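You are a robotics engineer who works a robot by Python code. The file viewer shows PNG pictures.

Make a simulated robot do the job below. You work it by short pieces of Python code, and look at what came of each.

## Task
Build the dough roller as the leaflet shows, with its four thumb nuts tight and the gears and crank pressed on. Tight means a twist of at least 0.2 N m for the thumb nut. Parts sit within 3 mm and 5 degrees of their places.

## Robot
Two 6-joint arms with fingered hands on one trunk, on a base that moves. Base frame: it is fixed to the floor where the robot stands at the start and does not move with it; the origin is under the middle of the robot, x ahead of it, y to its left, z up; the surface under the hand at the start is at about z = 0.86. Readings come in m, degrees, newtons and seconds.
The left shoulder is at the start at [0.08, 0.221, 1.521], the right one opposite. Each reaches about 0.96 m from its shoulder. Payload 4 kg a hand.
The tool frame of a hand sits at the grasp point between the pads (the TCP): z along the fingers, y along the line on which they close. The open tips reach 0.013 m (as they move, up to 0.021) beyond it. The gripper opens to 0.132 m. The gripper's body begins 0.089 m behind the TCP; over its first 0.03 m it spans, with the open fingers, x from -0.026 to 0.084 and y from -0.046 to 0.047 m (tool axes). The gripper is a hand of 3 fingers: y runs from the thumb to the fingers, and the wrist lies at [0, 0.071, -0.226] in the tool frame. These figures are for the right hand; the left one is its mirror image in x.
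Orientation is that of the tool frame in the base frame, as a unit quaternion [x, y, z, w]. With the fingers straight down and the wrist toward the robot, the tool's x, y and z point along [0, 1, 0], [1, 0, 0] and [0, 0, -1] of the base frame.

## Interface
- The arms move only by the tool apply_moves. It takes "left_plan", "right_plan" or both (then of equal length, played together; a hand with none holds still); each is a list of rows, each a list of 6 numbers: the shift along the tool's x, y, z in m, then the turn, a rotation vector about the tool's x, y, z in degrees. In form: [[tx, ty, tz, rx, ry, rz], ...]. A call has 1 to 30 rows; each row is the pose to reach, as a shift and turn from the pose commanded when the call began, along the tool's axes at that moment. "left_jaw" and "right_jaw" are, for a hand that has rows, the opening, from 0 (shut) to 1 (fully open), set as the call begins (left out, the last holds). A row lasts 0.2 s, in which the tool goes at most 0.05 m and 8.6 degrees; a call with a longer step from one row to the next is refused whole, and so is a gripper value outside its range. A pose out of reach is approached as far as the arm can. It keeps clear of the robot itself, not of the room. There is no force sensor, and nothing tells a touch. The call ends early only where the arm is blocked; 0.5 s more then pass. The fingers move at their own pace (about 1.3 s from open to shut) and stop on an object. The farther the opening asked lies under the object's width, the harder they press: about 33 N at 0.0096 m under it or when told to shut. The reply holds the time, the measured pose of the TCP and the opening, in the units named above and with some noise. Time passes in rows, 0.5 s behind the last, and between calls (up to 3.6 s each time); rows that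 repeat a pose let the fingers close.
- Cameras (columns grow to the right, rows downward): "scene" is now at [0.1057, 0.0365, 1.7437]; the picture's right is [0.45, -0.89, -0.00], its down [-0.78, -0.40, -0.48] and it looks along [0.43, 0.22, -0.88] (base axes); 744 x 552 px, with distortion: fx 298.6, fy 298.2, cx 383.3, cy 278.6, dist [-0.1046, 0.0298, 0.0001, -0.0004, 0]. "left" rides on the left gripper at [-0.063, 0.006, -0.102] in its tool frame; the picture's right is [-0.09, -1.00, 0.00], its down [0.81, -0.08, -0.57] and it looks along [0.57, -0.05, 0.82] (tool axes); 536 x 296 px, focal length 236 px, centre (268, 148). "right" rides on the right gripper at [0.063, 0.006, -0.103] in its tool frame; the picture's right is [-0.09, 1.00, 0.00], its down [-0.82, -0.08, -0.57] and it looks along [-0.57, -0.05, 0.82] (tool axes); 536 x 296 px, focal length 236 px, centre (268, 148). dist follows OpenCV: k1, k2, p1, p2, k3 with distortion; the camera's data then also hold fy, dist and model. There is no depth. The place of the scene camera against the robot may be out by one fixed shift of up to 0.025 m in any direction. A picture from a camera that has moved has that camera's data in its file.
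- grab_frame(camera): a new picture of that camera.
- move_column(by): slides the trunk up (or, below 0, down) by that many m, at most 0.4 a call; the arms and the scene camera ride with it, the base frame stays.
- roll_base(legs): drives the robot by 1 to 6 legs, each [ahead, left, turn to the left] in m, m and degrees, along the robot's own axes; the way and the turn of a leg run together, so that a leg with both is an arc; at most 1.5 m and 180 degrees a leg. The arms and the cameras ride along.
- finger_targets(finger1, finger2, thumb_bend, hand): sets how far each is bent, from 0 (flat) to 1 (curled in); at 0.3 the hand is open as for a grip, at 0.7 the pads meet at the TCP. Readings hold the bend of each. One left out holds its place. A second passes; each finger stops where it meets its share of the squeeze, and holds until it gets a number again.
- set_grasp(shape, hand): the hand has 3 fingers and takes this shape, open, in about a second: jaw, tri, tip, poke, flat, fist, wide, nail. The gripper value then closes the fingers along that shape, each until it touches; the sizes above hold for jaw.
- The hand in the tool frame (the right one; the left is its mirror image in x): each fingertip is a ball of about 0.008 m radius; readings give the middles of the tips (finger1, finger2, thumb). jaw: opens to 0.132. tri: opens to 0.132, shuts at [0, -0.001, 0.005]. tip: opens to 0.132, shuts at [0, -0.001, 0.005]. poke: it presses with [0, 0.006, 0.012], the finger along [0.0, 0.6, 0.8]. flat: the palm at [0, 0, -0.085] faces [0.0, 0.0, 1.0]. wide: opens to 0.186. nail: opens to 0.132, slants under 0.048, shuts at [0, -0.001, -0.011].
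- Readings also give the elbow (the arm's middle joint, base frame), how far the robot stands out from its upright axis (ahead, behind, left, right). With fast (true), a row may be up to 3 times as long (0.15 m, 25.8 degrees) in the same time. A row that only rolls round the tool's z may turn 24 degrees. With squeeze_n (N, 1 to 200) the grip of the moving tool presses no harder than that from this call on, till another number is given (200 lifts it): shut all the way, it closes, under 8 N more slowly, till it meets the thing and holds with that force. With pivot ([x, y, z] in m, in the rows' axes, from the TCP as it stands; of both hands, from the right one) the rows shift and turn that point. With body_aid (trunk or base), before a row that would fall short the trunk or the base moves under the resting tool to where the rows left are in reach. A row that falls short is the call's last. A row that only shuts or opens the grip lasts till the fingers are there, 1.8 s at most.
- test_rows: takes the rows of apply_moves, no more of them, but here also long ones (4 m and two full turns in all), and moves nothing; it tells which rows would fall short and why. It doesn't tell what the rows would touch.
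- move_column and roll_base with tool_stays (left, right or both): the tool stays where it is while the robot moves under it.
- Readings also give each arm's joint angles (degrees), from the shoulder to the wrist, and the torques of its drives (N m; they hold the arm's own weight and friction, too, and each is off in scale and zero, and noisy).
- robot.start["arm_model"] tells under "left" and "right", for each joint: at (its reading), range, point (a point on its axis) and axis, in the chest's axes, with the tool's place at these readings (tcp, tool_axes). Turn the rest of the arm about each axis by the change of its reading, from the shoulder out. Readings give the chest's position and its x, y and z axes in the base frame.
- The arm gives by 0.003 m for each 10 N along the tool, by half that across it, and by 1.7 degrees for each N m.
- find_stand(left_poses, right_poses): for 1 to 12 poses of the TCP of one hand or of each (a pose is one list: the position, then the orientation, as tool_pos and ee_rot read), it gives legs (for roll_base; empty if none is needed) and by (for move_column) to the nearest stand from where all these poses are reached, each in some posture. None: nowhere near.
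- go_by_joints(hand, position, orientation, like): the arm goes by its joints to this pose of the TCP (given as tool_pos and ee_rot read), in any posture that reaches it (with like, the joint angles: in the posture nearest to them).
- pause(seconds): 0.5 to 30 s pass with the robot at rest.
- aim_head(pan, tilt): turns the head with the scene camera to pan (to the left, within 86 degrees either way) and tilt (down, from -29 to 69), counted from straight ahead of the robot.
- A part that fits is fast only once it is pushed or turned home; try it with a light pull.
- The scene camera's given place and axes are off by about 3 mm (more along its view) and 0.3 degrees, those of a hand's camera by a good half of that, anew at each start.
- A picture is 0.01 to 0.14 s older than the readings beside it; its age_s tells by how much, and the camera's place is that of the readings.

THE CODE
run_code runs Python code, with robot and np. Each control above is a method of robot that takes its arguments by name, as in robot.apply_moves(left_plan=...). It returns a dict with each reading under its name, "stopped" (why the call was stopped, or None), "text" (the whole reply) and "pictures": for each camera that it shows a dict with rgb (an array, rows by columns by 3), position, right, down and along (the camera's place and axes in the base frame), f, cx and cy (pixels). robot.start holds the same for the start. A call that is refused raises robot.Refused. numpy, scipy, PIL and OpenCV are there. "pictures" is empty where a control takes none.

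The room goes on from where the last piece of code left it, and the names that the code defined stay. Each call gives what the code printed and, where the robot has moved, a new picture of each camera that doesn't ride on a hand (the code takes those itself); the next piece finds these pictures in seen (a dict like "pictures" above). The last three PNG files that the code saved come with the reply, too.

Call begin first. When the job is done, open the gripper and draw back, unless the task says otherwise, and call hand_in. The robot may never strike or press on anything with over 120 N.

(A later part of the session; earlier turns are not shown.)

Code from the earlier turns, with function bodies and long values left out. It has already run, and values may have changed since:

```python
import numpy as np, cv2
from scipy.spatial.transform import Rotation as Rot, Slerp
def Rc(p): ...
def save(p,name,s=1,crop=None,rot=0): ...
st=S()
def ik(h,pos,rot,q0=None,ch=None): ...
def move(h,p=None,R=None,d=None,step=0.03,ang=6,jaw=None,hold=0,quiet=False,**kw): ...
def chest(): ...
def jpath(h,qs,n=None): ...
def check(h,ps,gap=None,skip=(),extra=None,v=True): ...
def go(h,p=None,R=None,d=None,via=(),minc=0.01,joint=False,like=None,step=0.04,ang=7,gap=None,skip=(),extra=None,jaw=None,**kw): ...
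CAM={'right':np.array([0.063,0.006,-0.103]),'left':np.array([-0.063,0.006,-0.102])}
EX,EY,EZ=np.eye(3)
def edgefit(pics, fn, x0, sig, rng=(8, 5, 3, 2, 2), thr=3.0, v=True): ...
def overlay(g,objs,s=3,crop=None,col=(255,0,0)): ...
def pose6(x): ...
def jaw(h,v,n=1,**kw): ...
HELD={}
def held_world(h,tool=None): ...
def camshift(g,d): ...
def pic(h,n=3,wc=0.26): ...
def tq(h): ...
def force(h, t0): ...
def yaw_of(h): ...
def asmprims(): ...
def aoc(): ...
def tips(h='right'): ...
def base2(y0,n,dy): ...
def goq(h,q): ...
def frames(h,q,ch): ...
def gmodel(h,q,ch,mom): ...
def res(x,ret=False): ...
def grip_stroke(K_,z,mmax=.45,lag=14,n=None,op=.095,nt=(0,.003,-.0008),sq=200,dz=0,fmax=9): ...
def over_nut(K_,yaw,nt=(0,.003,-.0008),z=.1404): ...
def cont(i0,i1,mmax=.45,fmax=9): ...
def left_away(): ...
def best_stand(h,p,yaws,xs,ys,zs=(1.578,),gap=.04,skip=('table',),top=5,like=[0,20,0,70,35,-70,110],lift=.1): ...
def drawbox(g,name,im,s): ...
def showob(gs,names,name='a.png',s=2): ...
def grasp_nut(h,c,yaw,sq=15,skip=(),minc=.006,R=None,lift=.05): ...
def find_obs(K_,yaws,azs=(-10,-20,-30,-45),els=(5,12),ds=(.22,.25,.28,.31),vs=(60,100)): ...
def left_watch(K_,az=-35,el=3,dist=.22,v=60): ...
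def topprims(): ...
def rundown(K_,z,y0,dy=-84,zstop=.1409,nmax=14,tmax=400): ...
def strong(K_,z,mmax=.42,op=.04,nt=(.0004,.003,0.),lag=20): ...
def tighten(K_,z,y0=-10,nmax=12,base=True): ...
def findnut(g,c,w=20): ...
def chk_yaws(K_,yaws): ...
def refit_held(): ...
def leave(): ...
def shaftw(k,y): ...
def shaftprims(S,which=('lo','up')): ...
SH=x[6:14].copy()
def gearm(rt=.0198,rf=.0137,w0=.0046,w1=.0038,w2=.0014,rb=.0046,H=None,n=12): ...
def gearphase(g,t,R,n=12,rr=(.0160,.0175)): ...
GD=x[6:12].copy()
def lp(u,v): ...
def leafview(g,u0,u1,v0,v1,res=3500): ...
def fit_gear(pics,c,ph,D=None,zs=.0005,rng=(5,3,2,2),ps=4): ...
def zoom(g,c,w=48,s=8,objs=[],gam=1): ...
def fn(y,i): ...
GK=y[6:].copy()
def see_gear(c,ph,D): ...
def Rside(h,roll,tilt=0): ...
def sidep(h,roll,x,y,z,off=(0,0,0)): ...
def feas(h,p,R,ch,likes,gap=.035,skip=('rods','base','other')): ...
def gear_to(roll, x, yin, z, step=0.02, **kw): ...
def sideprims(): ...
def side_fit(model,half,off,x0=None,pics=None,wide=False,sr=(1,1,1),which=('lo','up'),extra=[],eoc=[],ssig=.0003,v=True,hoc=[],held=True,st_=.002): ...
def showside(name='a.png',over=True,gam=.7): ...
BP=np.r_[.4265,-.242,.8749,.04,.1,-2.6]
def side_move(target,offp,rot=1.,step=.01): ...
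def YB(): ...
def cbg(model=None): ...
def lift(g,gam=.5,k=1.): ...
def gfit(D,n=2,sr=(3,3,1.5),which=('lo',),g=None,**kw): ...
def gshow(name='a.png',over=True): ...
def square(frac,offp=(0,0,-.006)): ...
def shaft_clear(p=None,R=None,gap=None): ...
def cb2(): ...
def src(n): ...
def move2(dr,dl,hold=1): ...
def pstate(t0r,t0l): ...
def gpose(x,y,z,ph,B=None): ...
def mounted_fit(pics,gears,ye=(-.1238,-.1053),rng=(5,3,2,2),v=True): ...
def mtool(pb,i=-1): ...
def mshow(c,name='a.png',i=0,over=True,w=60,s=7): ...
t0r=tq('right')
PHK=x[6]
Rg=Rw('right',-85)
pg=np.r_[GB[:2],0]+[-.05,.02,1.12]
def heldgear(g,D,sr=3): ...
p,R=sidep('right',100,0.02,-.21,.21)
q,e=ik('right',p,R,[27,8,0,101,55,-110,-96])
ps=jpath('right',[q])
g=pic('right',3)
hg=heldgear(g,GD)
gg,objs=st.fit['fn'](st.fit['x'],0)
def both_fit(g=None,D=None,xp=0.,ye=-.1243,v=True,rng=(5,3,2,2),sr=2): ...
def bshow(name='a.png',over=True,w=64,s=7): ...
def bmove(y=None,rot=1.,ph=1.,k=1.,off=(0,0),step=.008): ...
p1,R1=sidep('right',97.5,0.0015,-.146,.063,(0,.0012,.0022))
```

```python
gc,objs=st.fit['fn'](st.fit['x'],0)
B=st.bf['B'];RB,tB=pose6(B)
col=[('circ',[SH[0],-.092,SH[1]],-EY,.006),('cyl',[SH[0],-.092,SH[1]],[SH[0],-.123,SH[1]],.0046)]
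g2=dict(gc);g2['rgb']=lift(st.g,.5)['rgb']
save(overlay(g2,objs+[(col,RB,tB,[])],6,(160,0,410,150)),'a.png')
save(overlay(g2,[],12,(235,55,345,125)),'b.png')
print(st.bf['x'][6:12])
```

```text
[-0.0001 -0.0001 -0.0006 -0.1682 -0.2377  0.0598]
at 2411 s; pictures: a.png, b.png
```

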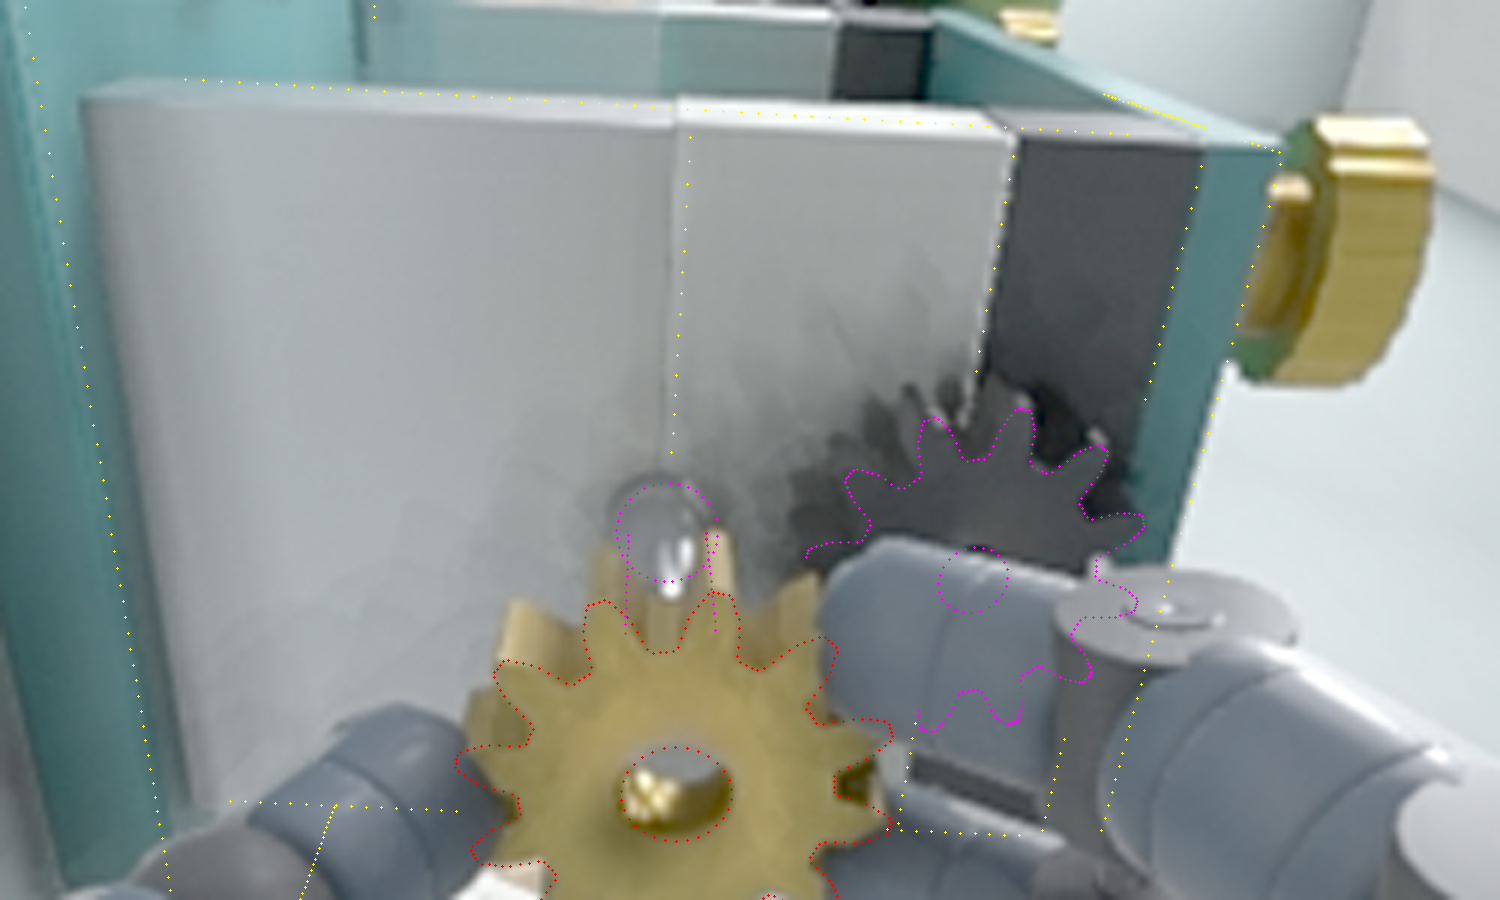

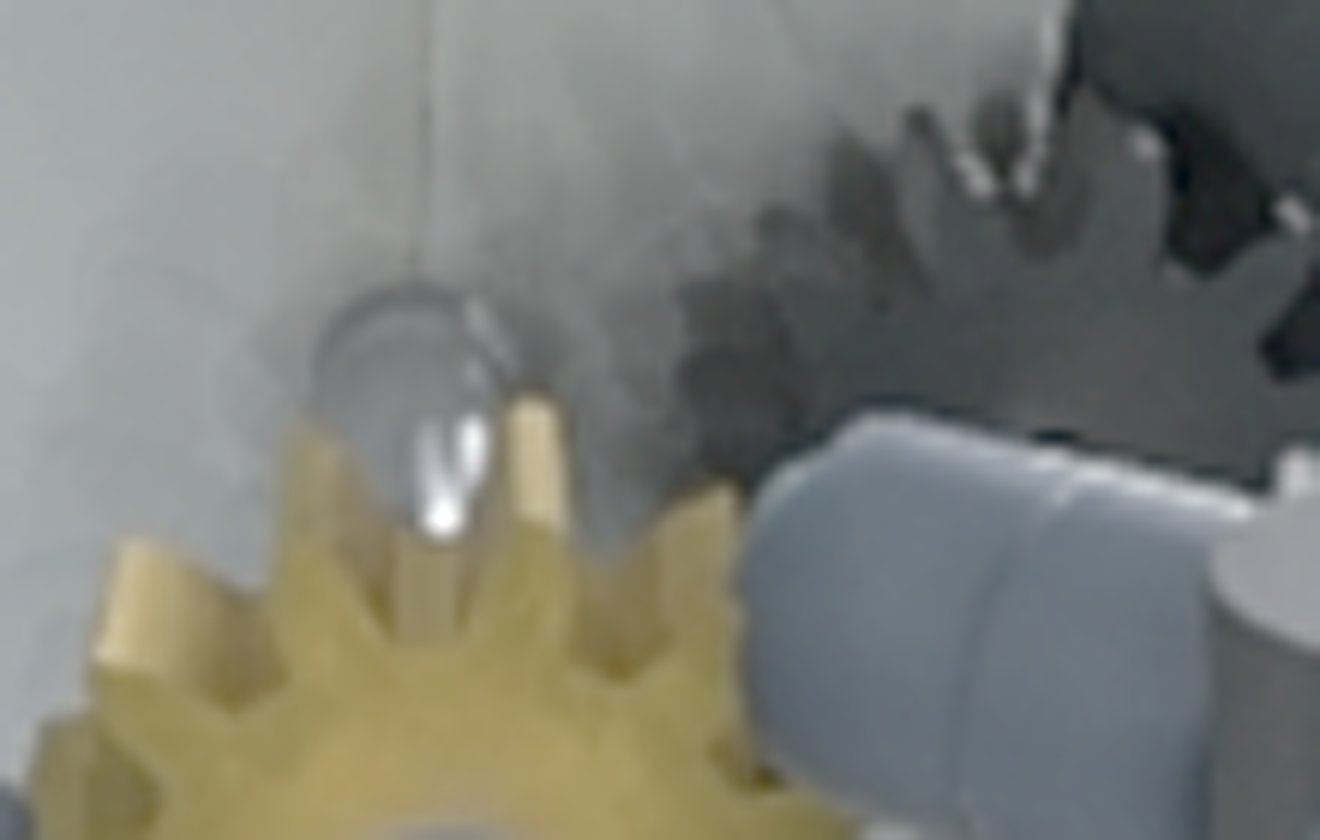

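```python
SH[0]=0;SH[1]=.0621;SH[4]=0
def sideprims():
    P=[]
    for z in(.062,.097): P+=[('line',[s*.007,-.089,z],[s*.042,-.089,z],-EY,-EY) for s in(-1,1)]
    P+=[('line',[-.042,-.089,.117],[.042,-.089,.117],-EY,-EY)]
    P+=[('line',[s*.042,-.089,.003],[s*.042,-.089,.116],-EY,-EY) for s in(-1,1)]
    return P
both_fit(st.g)
bmove(y=-.131,rot=.4,ph=0)
both_fit();bshow();
bmove(y=-.128,rot=0,ph=0,k=.8)
both_fit();bshow('b.png');print(tips())
```

```text
inner-axis [   2.46 -136.63    1.47] tilt X,Z [ 2.9 -0. ] dphase 1.8 | tool [-1.4  1.8  4.4] [0.  1.9 2. ] | dB [ 2.5  1.8 -1.3] end -124.3 K -103.8 -5.9 inl 0.71
inner-axis [  -0.5  -131.51   -0.45] tilt X,Z [1.5 0.4] dphase 0.8 | tool [-1.3  1.8  4.1] [0.  1.9 1.9] | dB [ 2.2  2.7 -1.1] end -124.3 K -104.0 -6.4 inl 0.68
inner-axis [   0.24 -127.92    0.  ] tilt X,Z [1.5 0.4] dphase 0.9 | tool [-1.2  1.9  4. ] [0.  1.9 2. ] | dB [ 2.3  2.3 -0.9] end -124.3 K -103.6 -6.5 inl 0.69
[[11.9, 20.9, 4.4], [-12.1, 20.5, 5.5], [0.0, -21.5, 3.9]]
at 2413 s; pictures: scene, a.png, b.png
```

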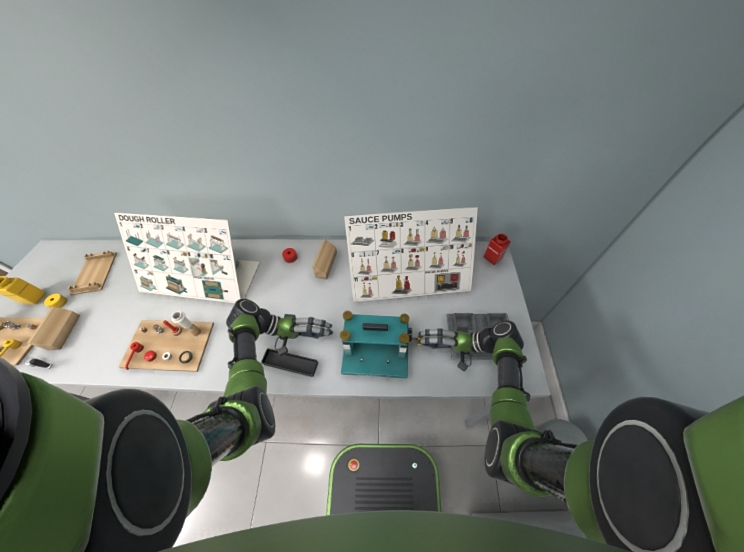

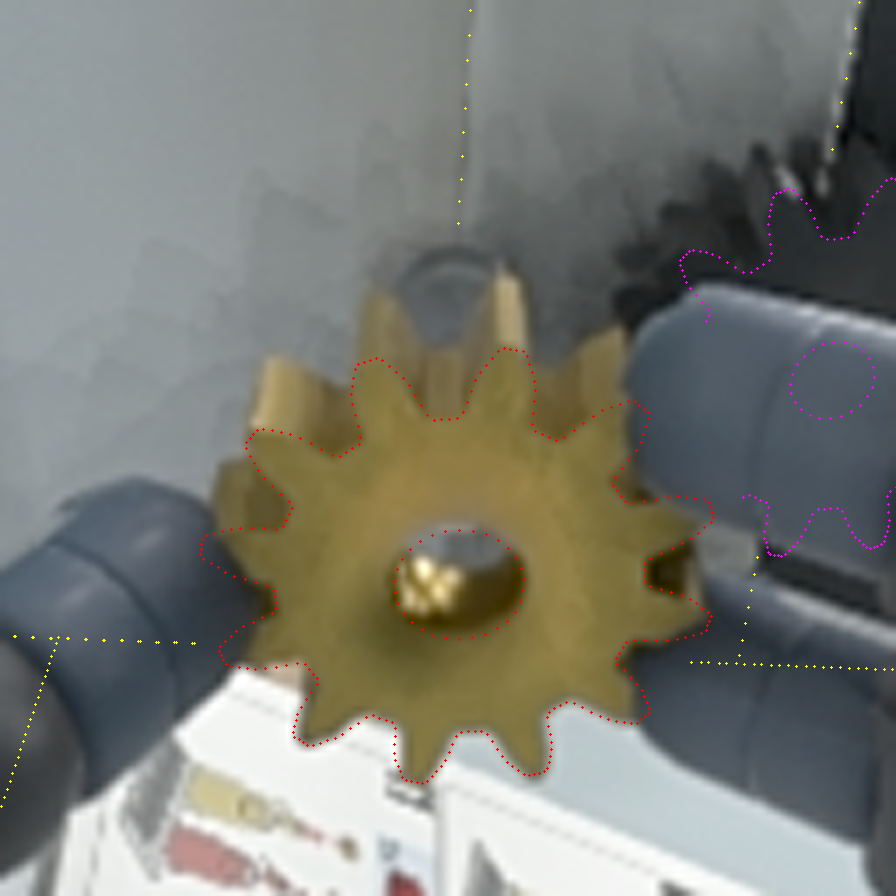

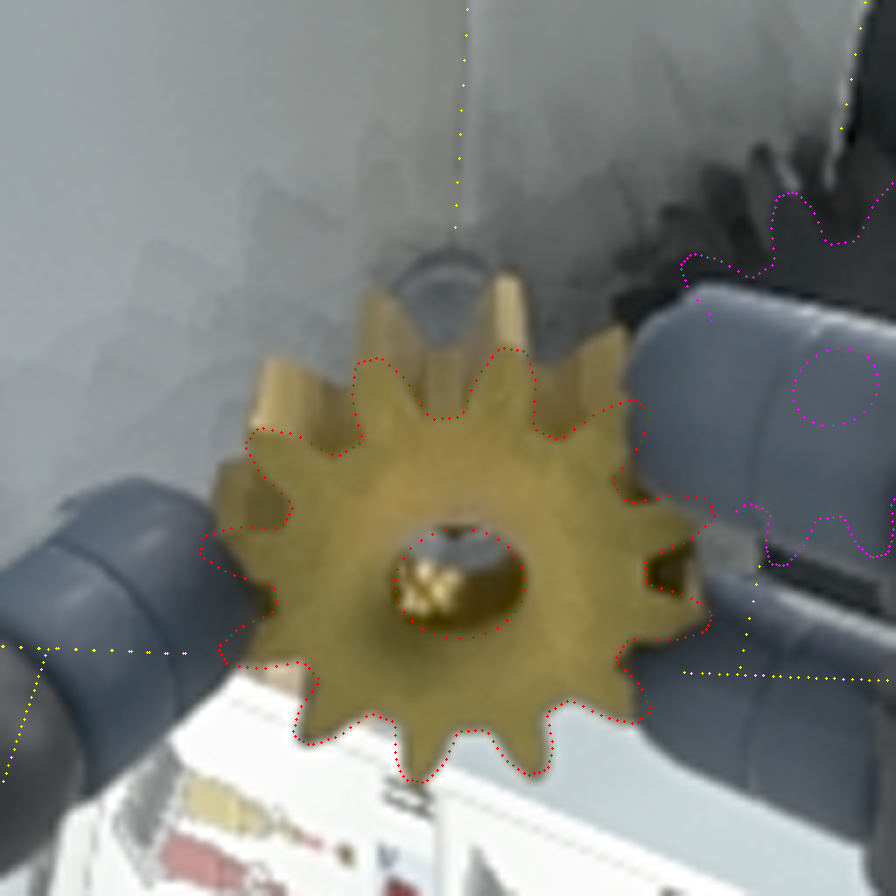

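```python
ims=[]
def stepin(n,d=.001,fmax=2.5,t0=None):
    global t0r
    for i in range(n):
        move('right',d=YB()*d,hold=1,quiet=True)
        if t0 is None: t0=t0r=tq('right')
        F=pose6(BP)[0].inv().apply(force('right',t0));print('F',F.round(1),end=' ');both_fit(pic('right',2))
        ims.append(lift(st.g,.6)['rgb'][112:148,255:291])
        if -F[1]>fmax or np.degrees(np.abs(st.bf['ax'][[0,2]]).max())>4.5:print('stop');break
    save(np.hstack(ims[-7:]),'a.png',7)
stepin(7)
bshow('b.png')
```

```text
F [0. 0. 0.] inner-axis [   0.1  -126.77    0.42] tilt X,Z [1.7 0.2] dphase 1.4 | tool [-1.2  1.8  4.1] [0.  1.9 2. ] | dB [ 2.1  2.6 -1.1] end -124.3 K -103.9 -5.8 inl 0.75
F [ 0.  -0.1  0.1] inner-axis [   0.31 -125.51   -0.37] tilt X,Z [1.9 0.2] dphase 1.5 | tool [-1.2  1.8  4. ] [0.  1.9 2. ] | dB [ 1.5  2.3 -1.2] end -124.3 K -104.1 -5.8 inl 0.76
F [ 0.  0. -0.] inner-axis [   0.34 -124.19   -0.24] tilt X,Z [1.7 0.2] dphase 2.4 | tool [-1.2  1.8  4.1] [0.  1.9 2. ] | dB [ 2.   2.2 -1.2] end -124.3 K -104.2 -4.8 inl 0.72
F [ 0.6  1.7 -0.3] inner-axis [   0.18 -124.05   -0.16] tilt X,Z [1.6 0.2] dphase 2.4 | tool [-1.2  1.8  4. ] [0.  1.9 2. ] | dB [ 2.   2.4 -1.1] end -124.3 K -104.2 -4.9 inl 0.73
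F [ 0.2  0.4 -0.4] inner-axis [   0.36 -122.95   -0.04] tilt X,Z [1.5 0.4] dphase 2.0 | tool [-1.2  1.8  4. ] [0.  1.9 2.1] | dB [ 1.9  2.3 -1.2] end -124.3 K -104.1 -5.1 inl 0.73
F [ 0.3  0.2 -0.9] inner-axis [   0.32 -121.86   -0.06] tilt X,Z [1.6 0.7] dphase 3.0 | tool [-1.1  1.8  3.9] [0.  1.9 2. ] | dB [ 2.3  2.5 -1.3] end -124.3 K -104.4 -4.0 inl 0.74
F [ 0.3  0.1 -0.9] inner-axis [   0.28 -120.93   -0.01] tilt X,Z [1.6 0.6] dphase 3.4 | tool [-1.1  1.8  3.9] [0.  1.8 2. ] | dB [ 2.4  1.8 -1.2] end -124.3 K -104.6 -3.6 inl 0.76
at 2416 s; pictures: scene, a.png, b.png
```

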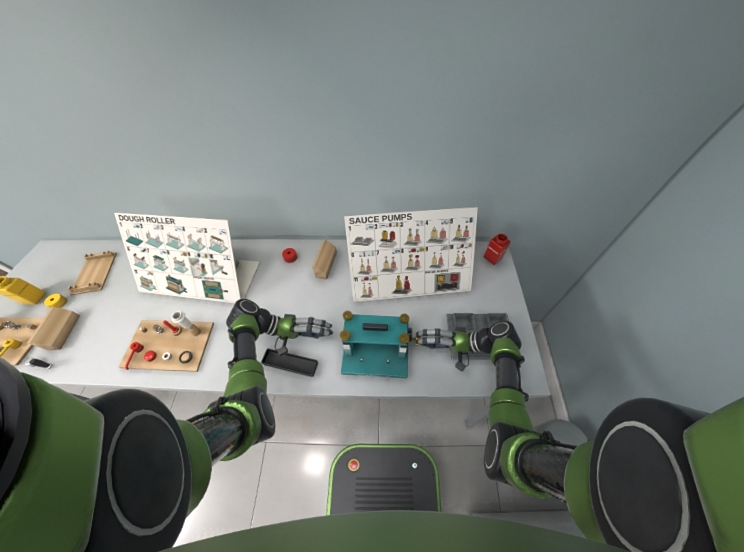

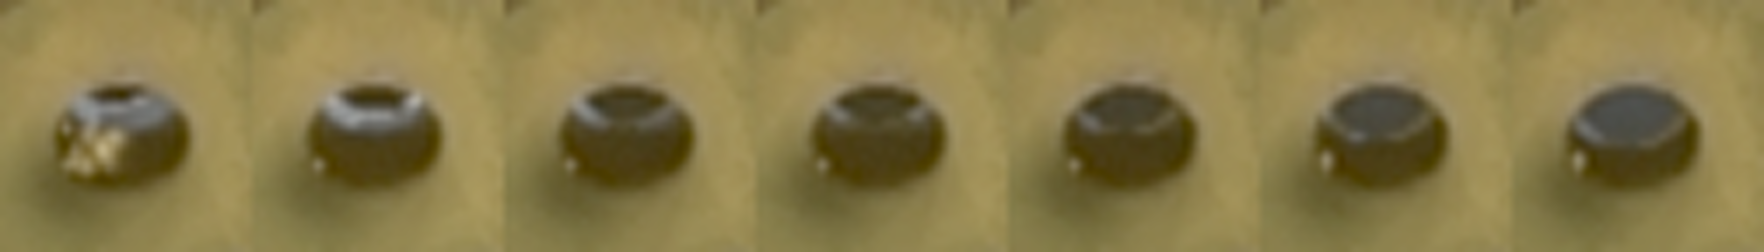

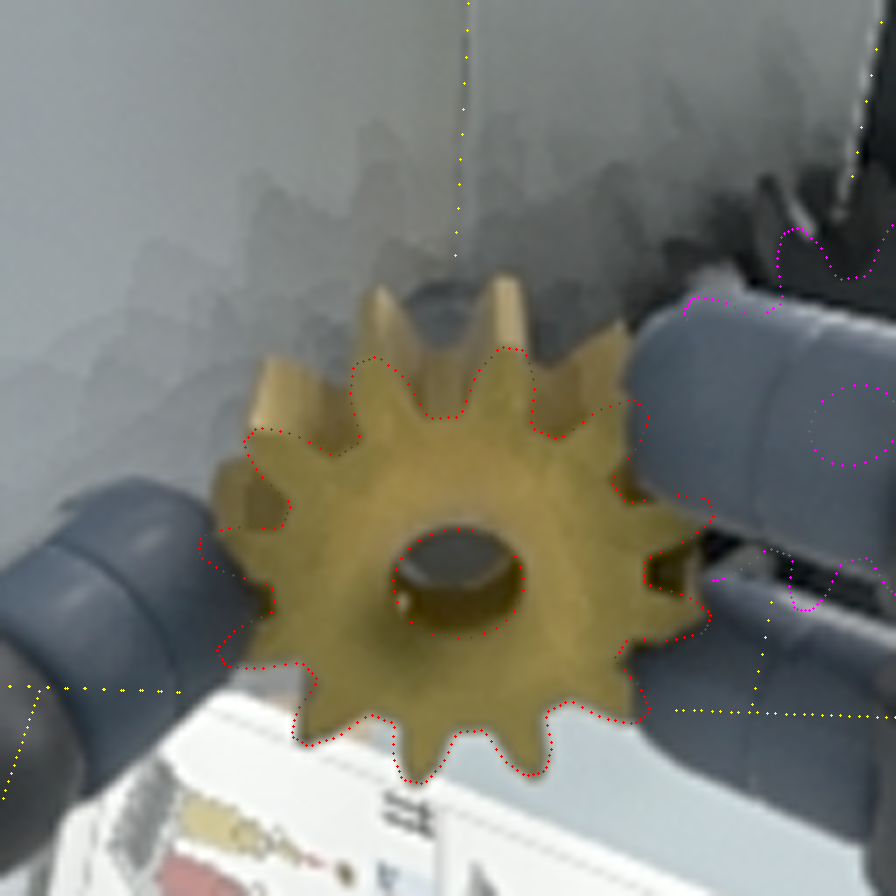

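```python
PHK=-6.5
stepin(7,d=.002,fmax=4,t0=t0r)
bshow('b.png');save(st.g,'c.png',3)
```

```text
F [ 0.8  0.2 -0.2] inner-axis [  -0.23 -117.17   -0.75] tilt X,Z [ 2.  -1.3] dphase 2.8 | tool [-0.7  0.9  5.4] [0.  1.  4.2] | dB [ 1.7  1.9 -1.1] end -124.3 K -104.2 -3.9 inl 0.63
F [-1.6 -5.3  1. ] inner-axis [   0.29 -116.89   -0.37] tilt X,Z [ 2.3 -3.2] dphase 3.2 | tool [-1.1  0.9  6.3] [0.  1.  4.4] | dB [ 2.1  2.5 -1.3] end -124.3 K -104.3 -3.3 inl 0.70
stop
at 2418 s; pictures: scene, a.png, b.png, c.png
```

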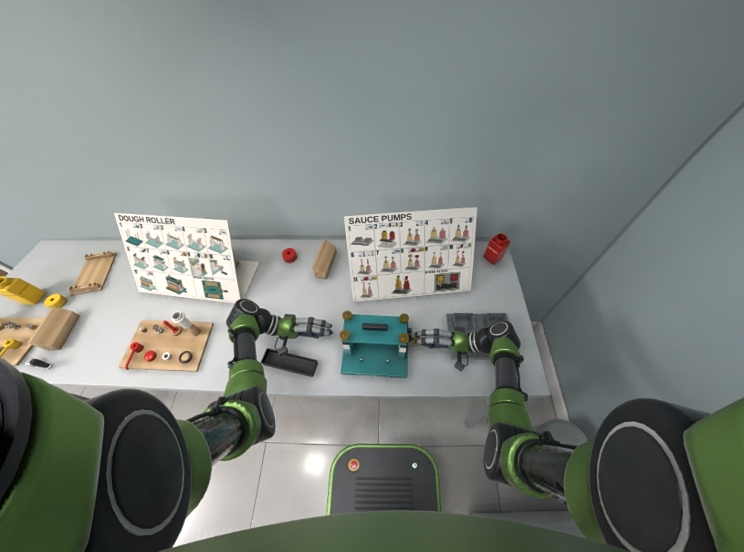

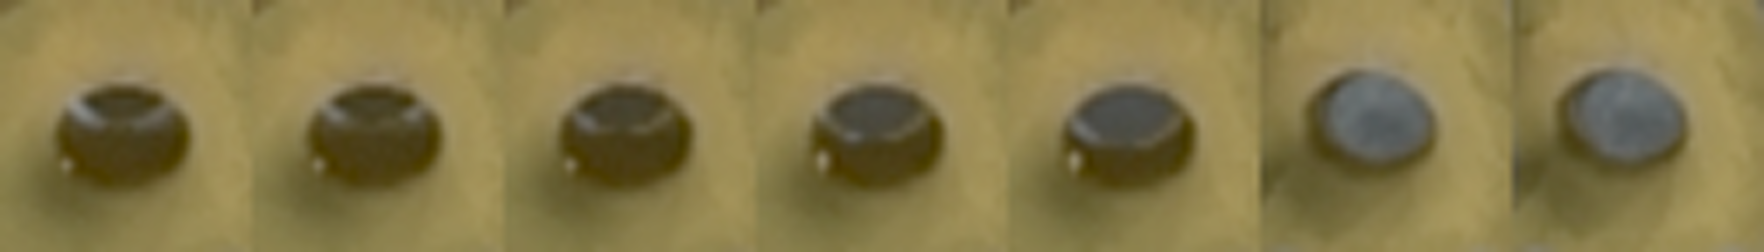

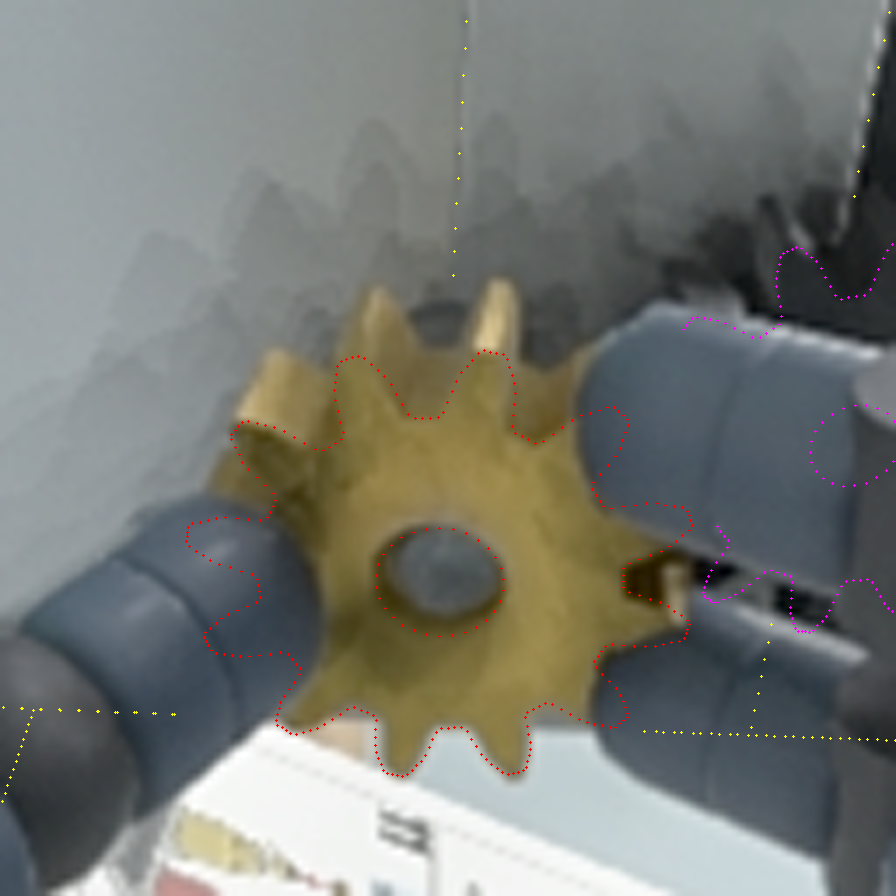

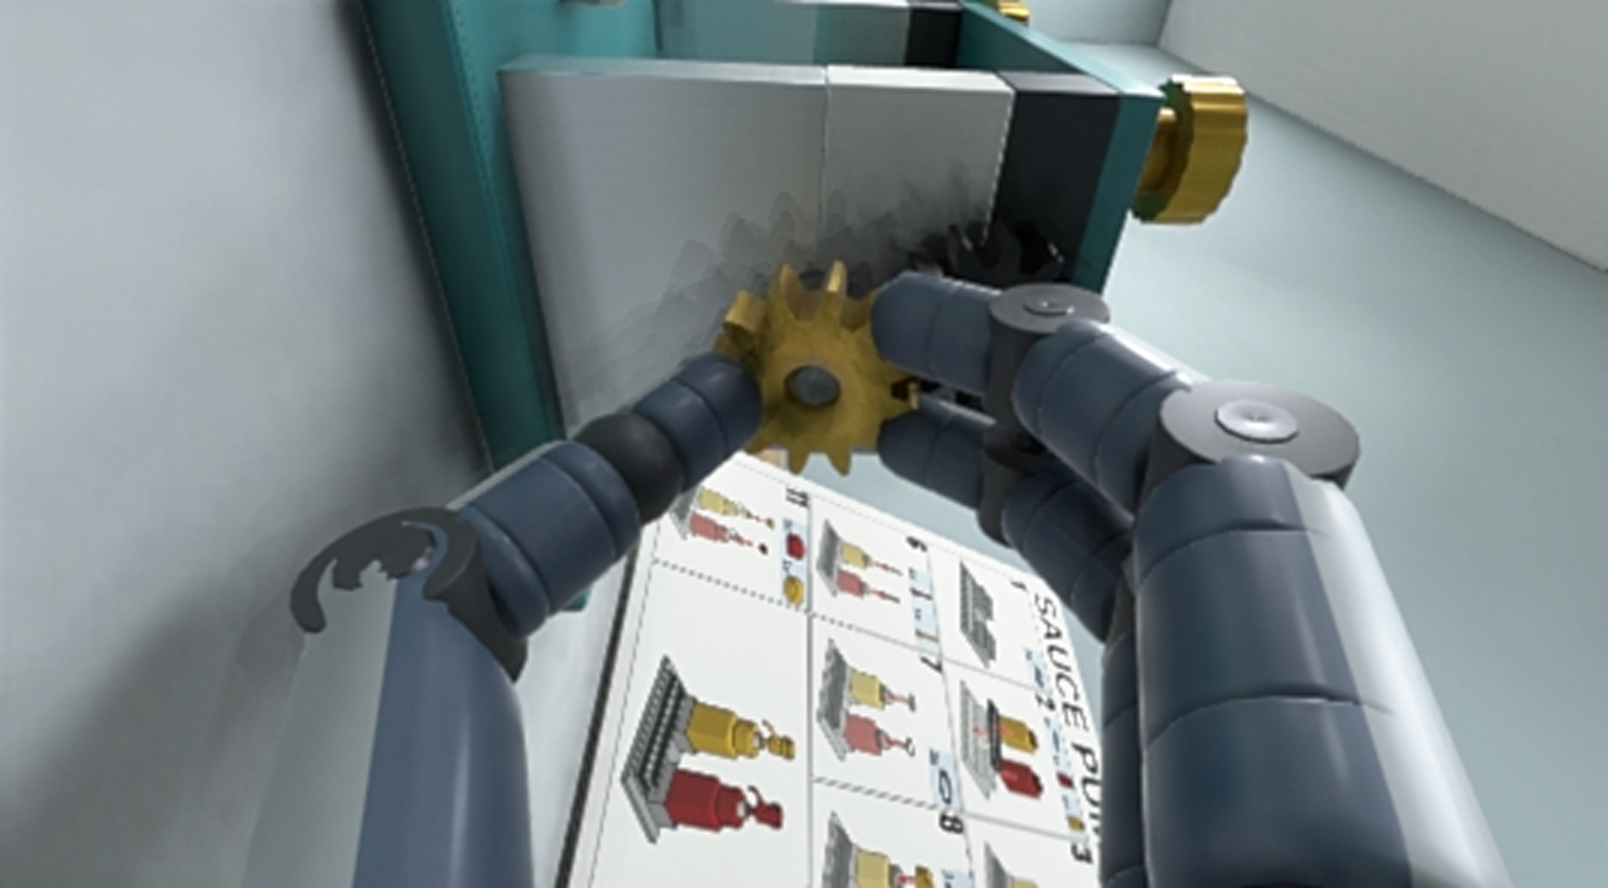

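```python
print(tips())
move('right',d=-YB()*.002,hold=1,quiet=True)
jaw('right',.33,n=3)
g=pic('right',4);x=mounted_fit([lift(g,.6)],[(GK,1,-.104,-6.5),(GD,0,-.128,-6)]);mshow([0,-.11,.07])
save(lift(g,.7),'b.png',3)
```

```text
[[11.7, 18.5, 5.3], [-12.6, 18.4, 5.1], [-0.1, -15.9, 3.2]]
fit n 332 median px 0.50 inl 0.63
dB [ 1.6  2.2 -0.6] shaft ends [-123.8 -105.3] [2. 2.] gears [[-102.8, -5.7], [-129.0, -8.3]] [[0.3, 0.5], [0.2, 0.2]] cam [[-0.1, -0.1, -0.7]]
at 2420 s; pictures: scene, a.png, b.png
```

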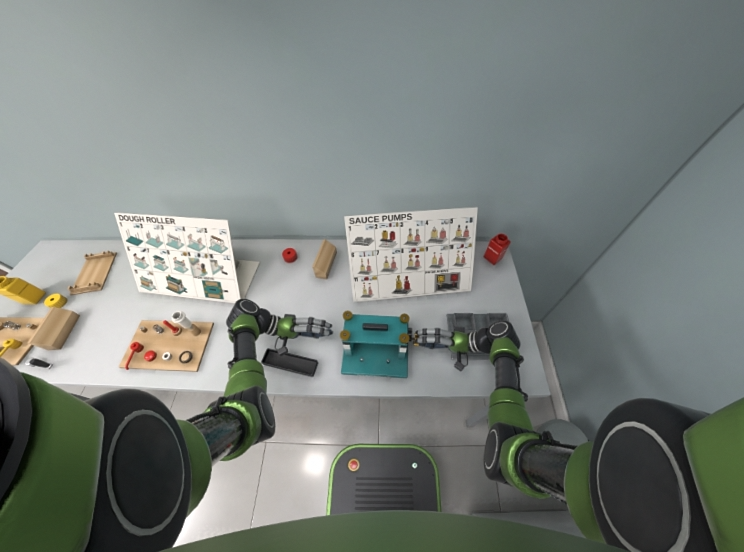

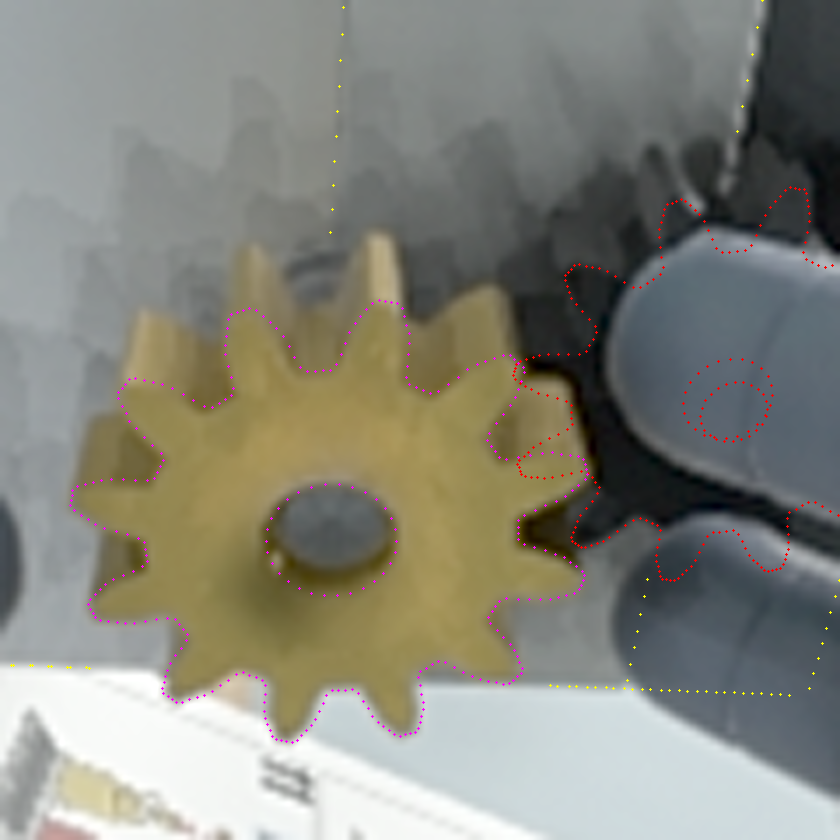

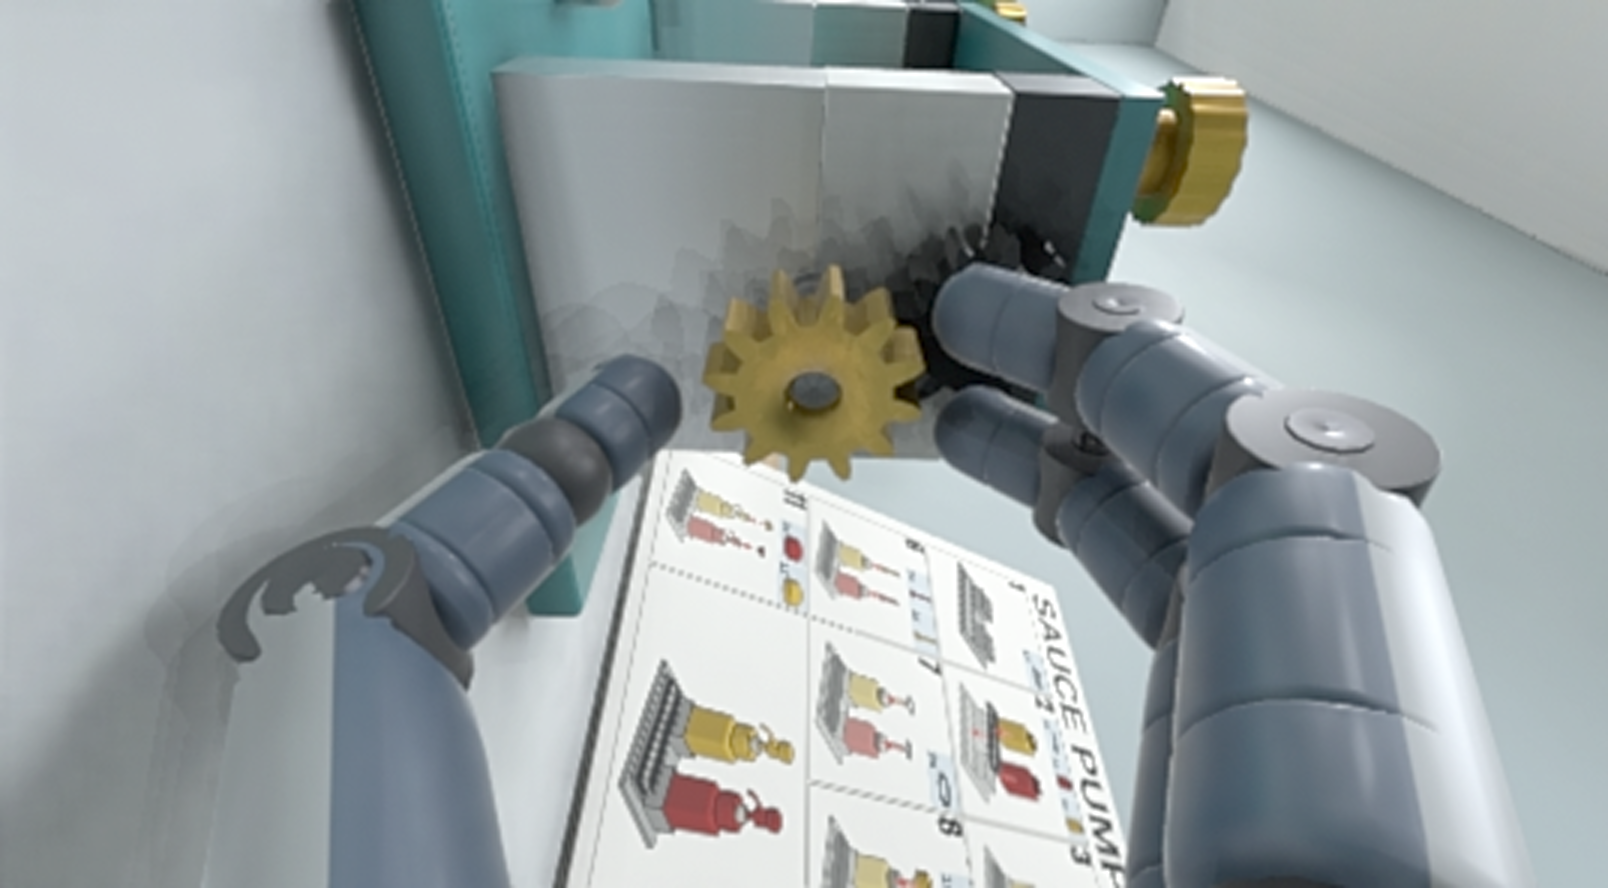

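```python
c=mtool([0,x[7],SH[1]]);print(c*1e3)
R=st.cmd['right'][1]
move('right',d=R.apply(c-[0,.0029,.022]),step=.006,hold=1)
jaw('right',.04,n=3,squeeze_n=20);print(tips())
def look2(yb,pb,pk=-6.3,v=True,n=3):
    global g,x
    g=pic('right',n);x=mounted_fit([lift(g,.6)],[(GK,1,-.104,pk),(GD,0,yb,pb)],v=False);c=mtool([0,x[7],SH[1]])
    if v:print('brass y %.1f ph %.1f black y %.1f ph %.1f'%(x[7]*1e3,x[8],x[5]*1e3,x[6]),'in tool',(c*1e3).round(1),'dB',(x[:3]*[1e3,1e3,1]).round(1),'inl %.2f'%np.mean(np.abs(st.fit['r'])<.7))
    return c
c=look2(x[7],x[8]);mshow([0,-.11,.07]);save(lift(g,.7),'b.png',3)
```

```text
[-0.5293  1.2046  3.4458]
right pos [ 0.4197 -0.391   0.934 ] err mm [-0.  -0.5  0.1] deg [ 0.1 -0.1  0.1] gap 0.0434 q [19.0, 3.7, 0.0, 66.4, 50.2, -83.8, -120.6]
[[12.0, 9.8, 4.7], [-11.9, 8.9, 4.9], [0.1, -11.1, 3.9]]
brass y -130.0 ph -7.5 black y -102.0 ph -6.9 in tool [-0.4  3.8 21.2] dB [ 1.7  2.4 -0.7] inl 0.64
at 2423 s; pictures: scene, a.png, b.png
```

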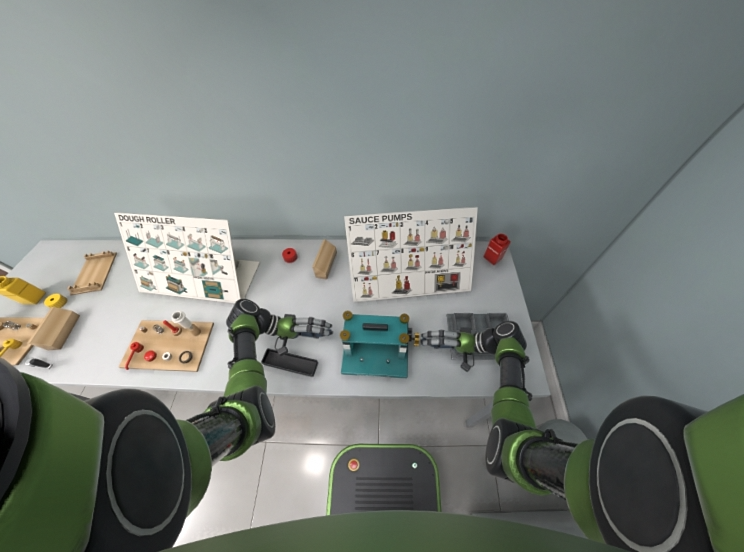

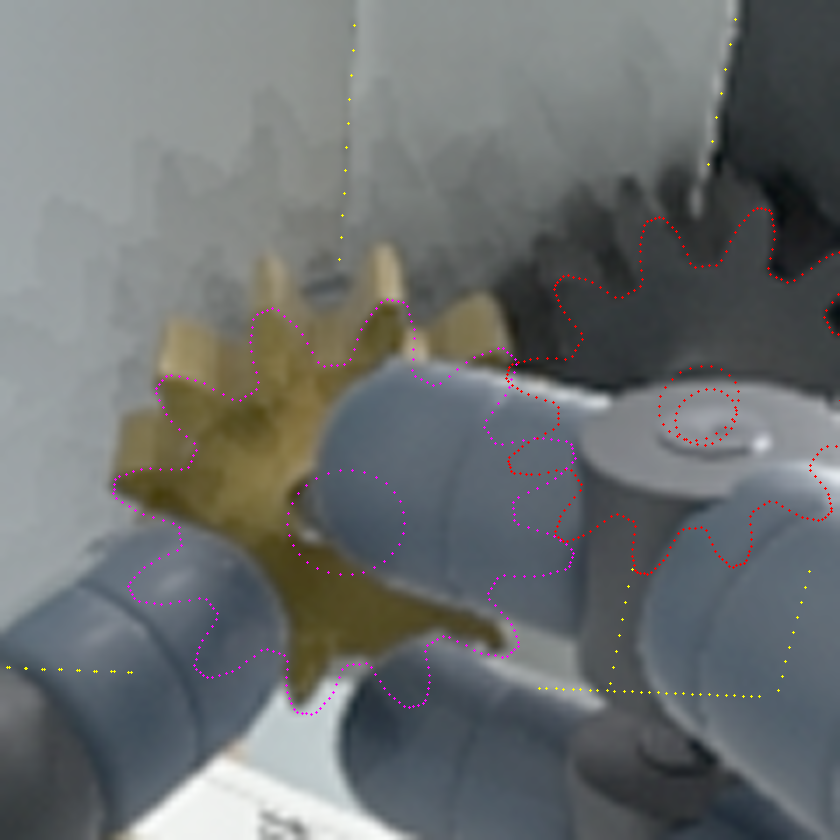

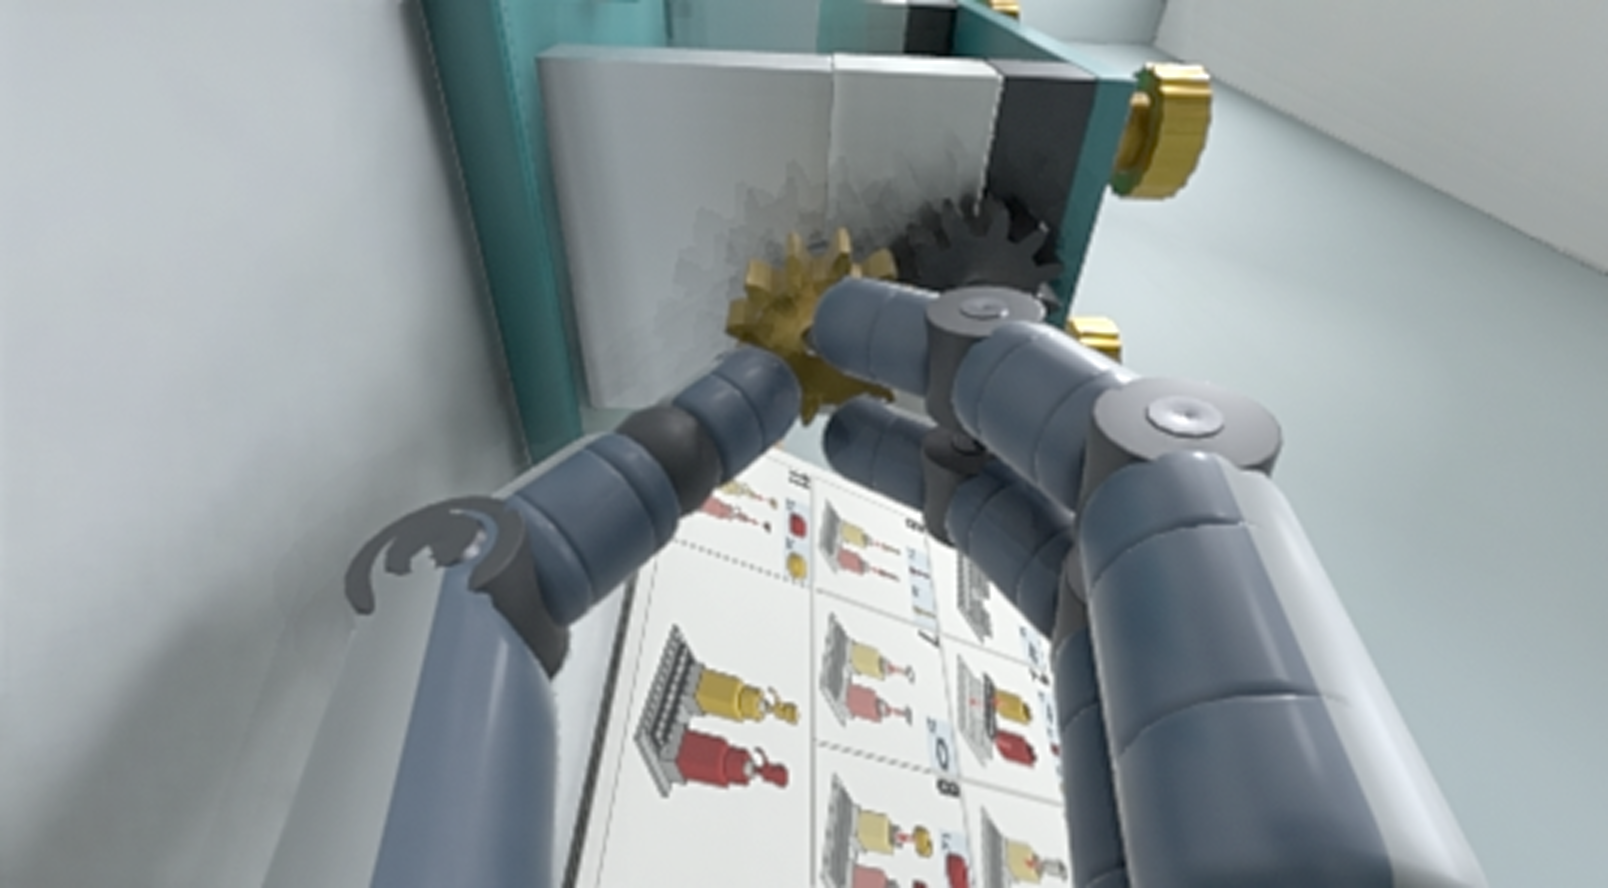

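```python
R=st.cmd['right'][1]
move('right',d=R.apply(c-[0,.0025,.018]),jaw=.055,hold=3,quiet=True);print(tips())
t0r=None;t0l=tq('left')
for i in range(11):
    move('right',d=YB()*.002,hold=1,quiet=True)
    if t0r is None:t0r=tq('right')
    F=pose6(BP)[0].inv().apply(force('right',t0r));print(i,'F',F.round(1),end=' ')
    c=look2(x[7]+(.002 if i>1 else .0005),x[8],n=2)
    if -F[1]>4 or abs(F[0])>4 or abs(F[2])>4:break
mshow([0,-.11,.07]);save(lift(g,.7),'b.png',3);print(tips())
```

```text
[[12.2, 12.3, 5.0], [-12.1, 10.4, 4.6], [0.0, -12.7, 4.7]]
0 F [0. 0. 0.] brass y -130.7 ph -7.6 black y -103.3 ph -5.5 in tool [ 0.9  2.8 15. ] dB [ 1.8  2.1 -0.9] inl 0.61
1 F [-0.5 -0.   0.2] brass y -129.5 ph -7.8 black y -103.7 ph -5.3 in tool [-0.1  1.6 15.9] dB [0.4 3.8 0.4] inl 0.71
2 F [-0.6 -0.6  0.3] brass y -128.2 ph -6.0 black y -103.1 ph -5.6 in tool [ 0.6  2.5 14.2] dB [ 1.4  2.4 -0.8] inl 0.63
3 F [-0.8 -0.3  0.4] brass y -125.6 ph -6.6 black y -103.7 ph -5.4 in tool [ 0.5  1.7 15.3] dB [0.4 3.1 0.2] inl 0.73
4 F [ 0.3  1.5 -0.4] brass y -122.1 ph -4.3 black y -102.8 ph -5.5 in tool [ 0.9  2.3 14.7] dB [-0.   1.1  0.3] inl 0.79
5 F [-0.1 -0.2 -0.1] brass y -121.7 ph -1.7 black y -103.1 ph -5.6 in tool [ 1.1  2.9 14.3] dB [ 1.   2.5 -0.8] inl 0.65
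6 F [-0.5 -0.4  0.3] brass y -120.1 ph -1.9 black y -102.6 ph -6.5 in tool [ 1.2  2.2 13.9] dB [ 1.6  2.8 -0.8] inl 0.61
7 F [ 0.3  1.2 -0.3] brass y -118.1 ph -2.6 black y -103.2 ph -5.3 in tool [ 1.8  2.2 11.5] dB [ 1.5  0.4 -1.1] inl 0.60
8 F [-0.3  0.4  0.3] brass y -114.1 ph -1.6 black y -103.2 ph -5.3 in tool [ 1.3  2.3 13.4] dB [ 1.4  0.9 -1. ] inl 0.56
9 F [-0.4 -0.2  0.3] brass y -113.3 ph -1.0 black y -102.4 ph -6.7 in tool [ 0.4  2.3 15. ] dB [ 2.   2.3 -0.7] inl 0.62
10 F [0.2 0.2 0. ] brass y -111.4 ph -2.1 black y -102.7 ph -6.2 in tool [ 1.3  2.4 14.4] dB [ 0.9  1.9 -0.9] inl 0.66
[[12.2, 12.3, 5.0], [-12.1, 10.4, 4.6], [0.0, -12.7, 4.7]]
at 2430 s; pictures: scene, a.png, b.png
```

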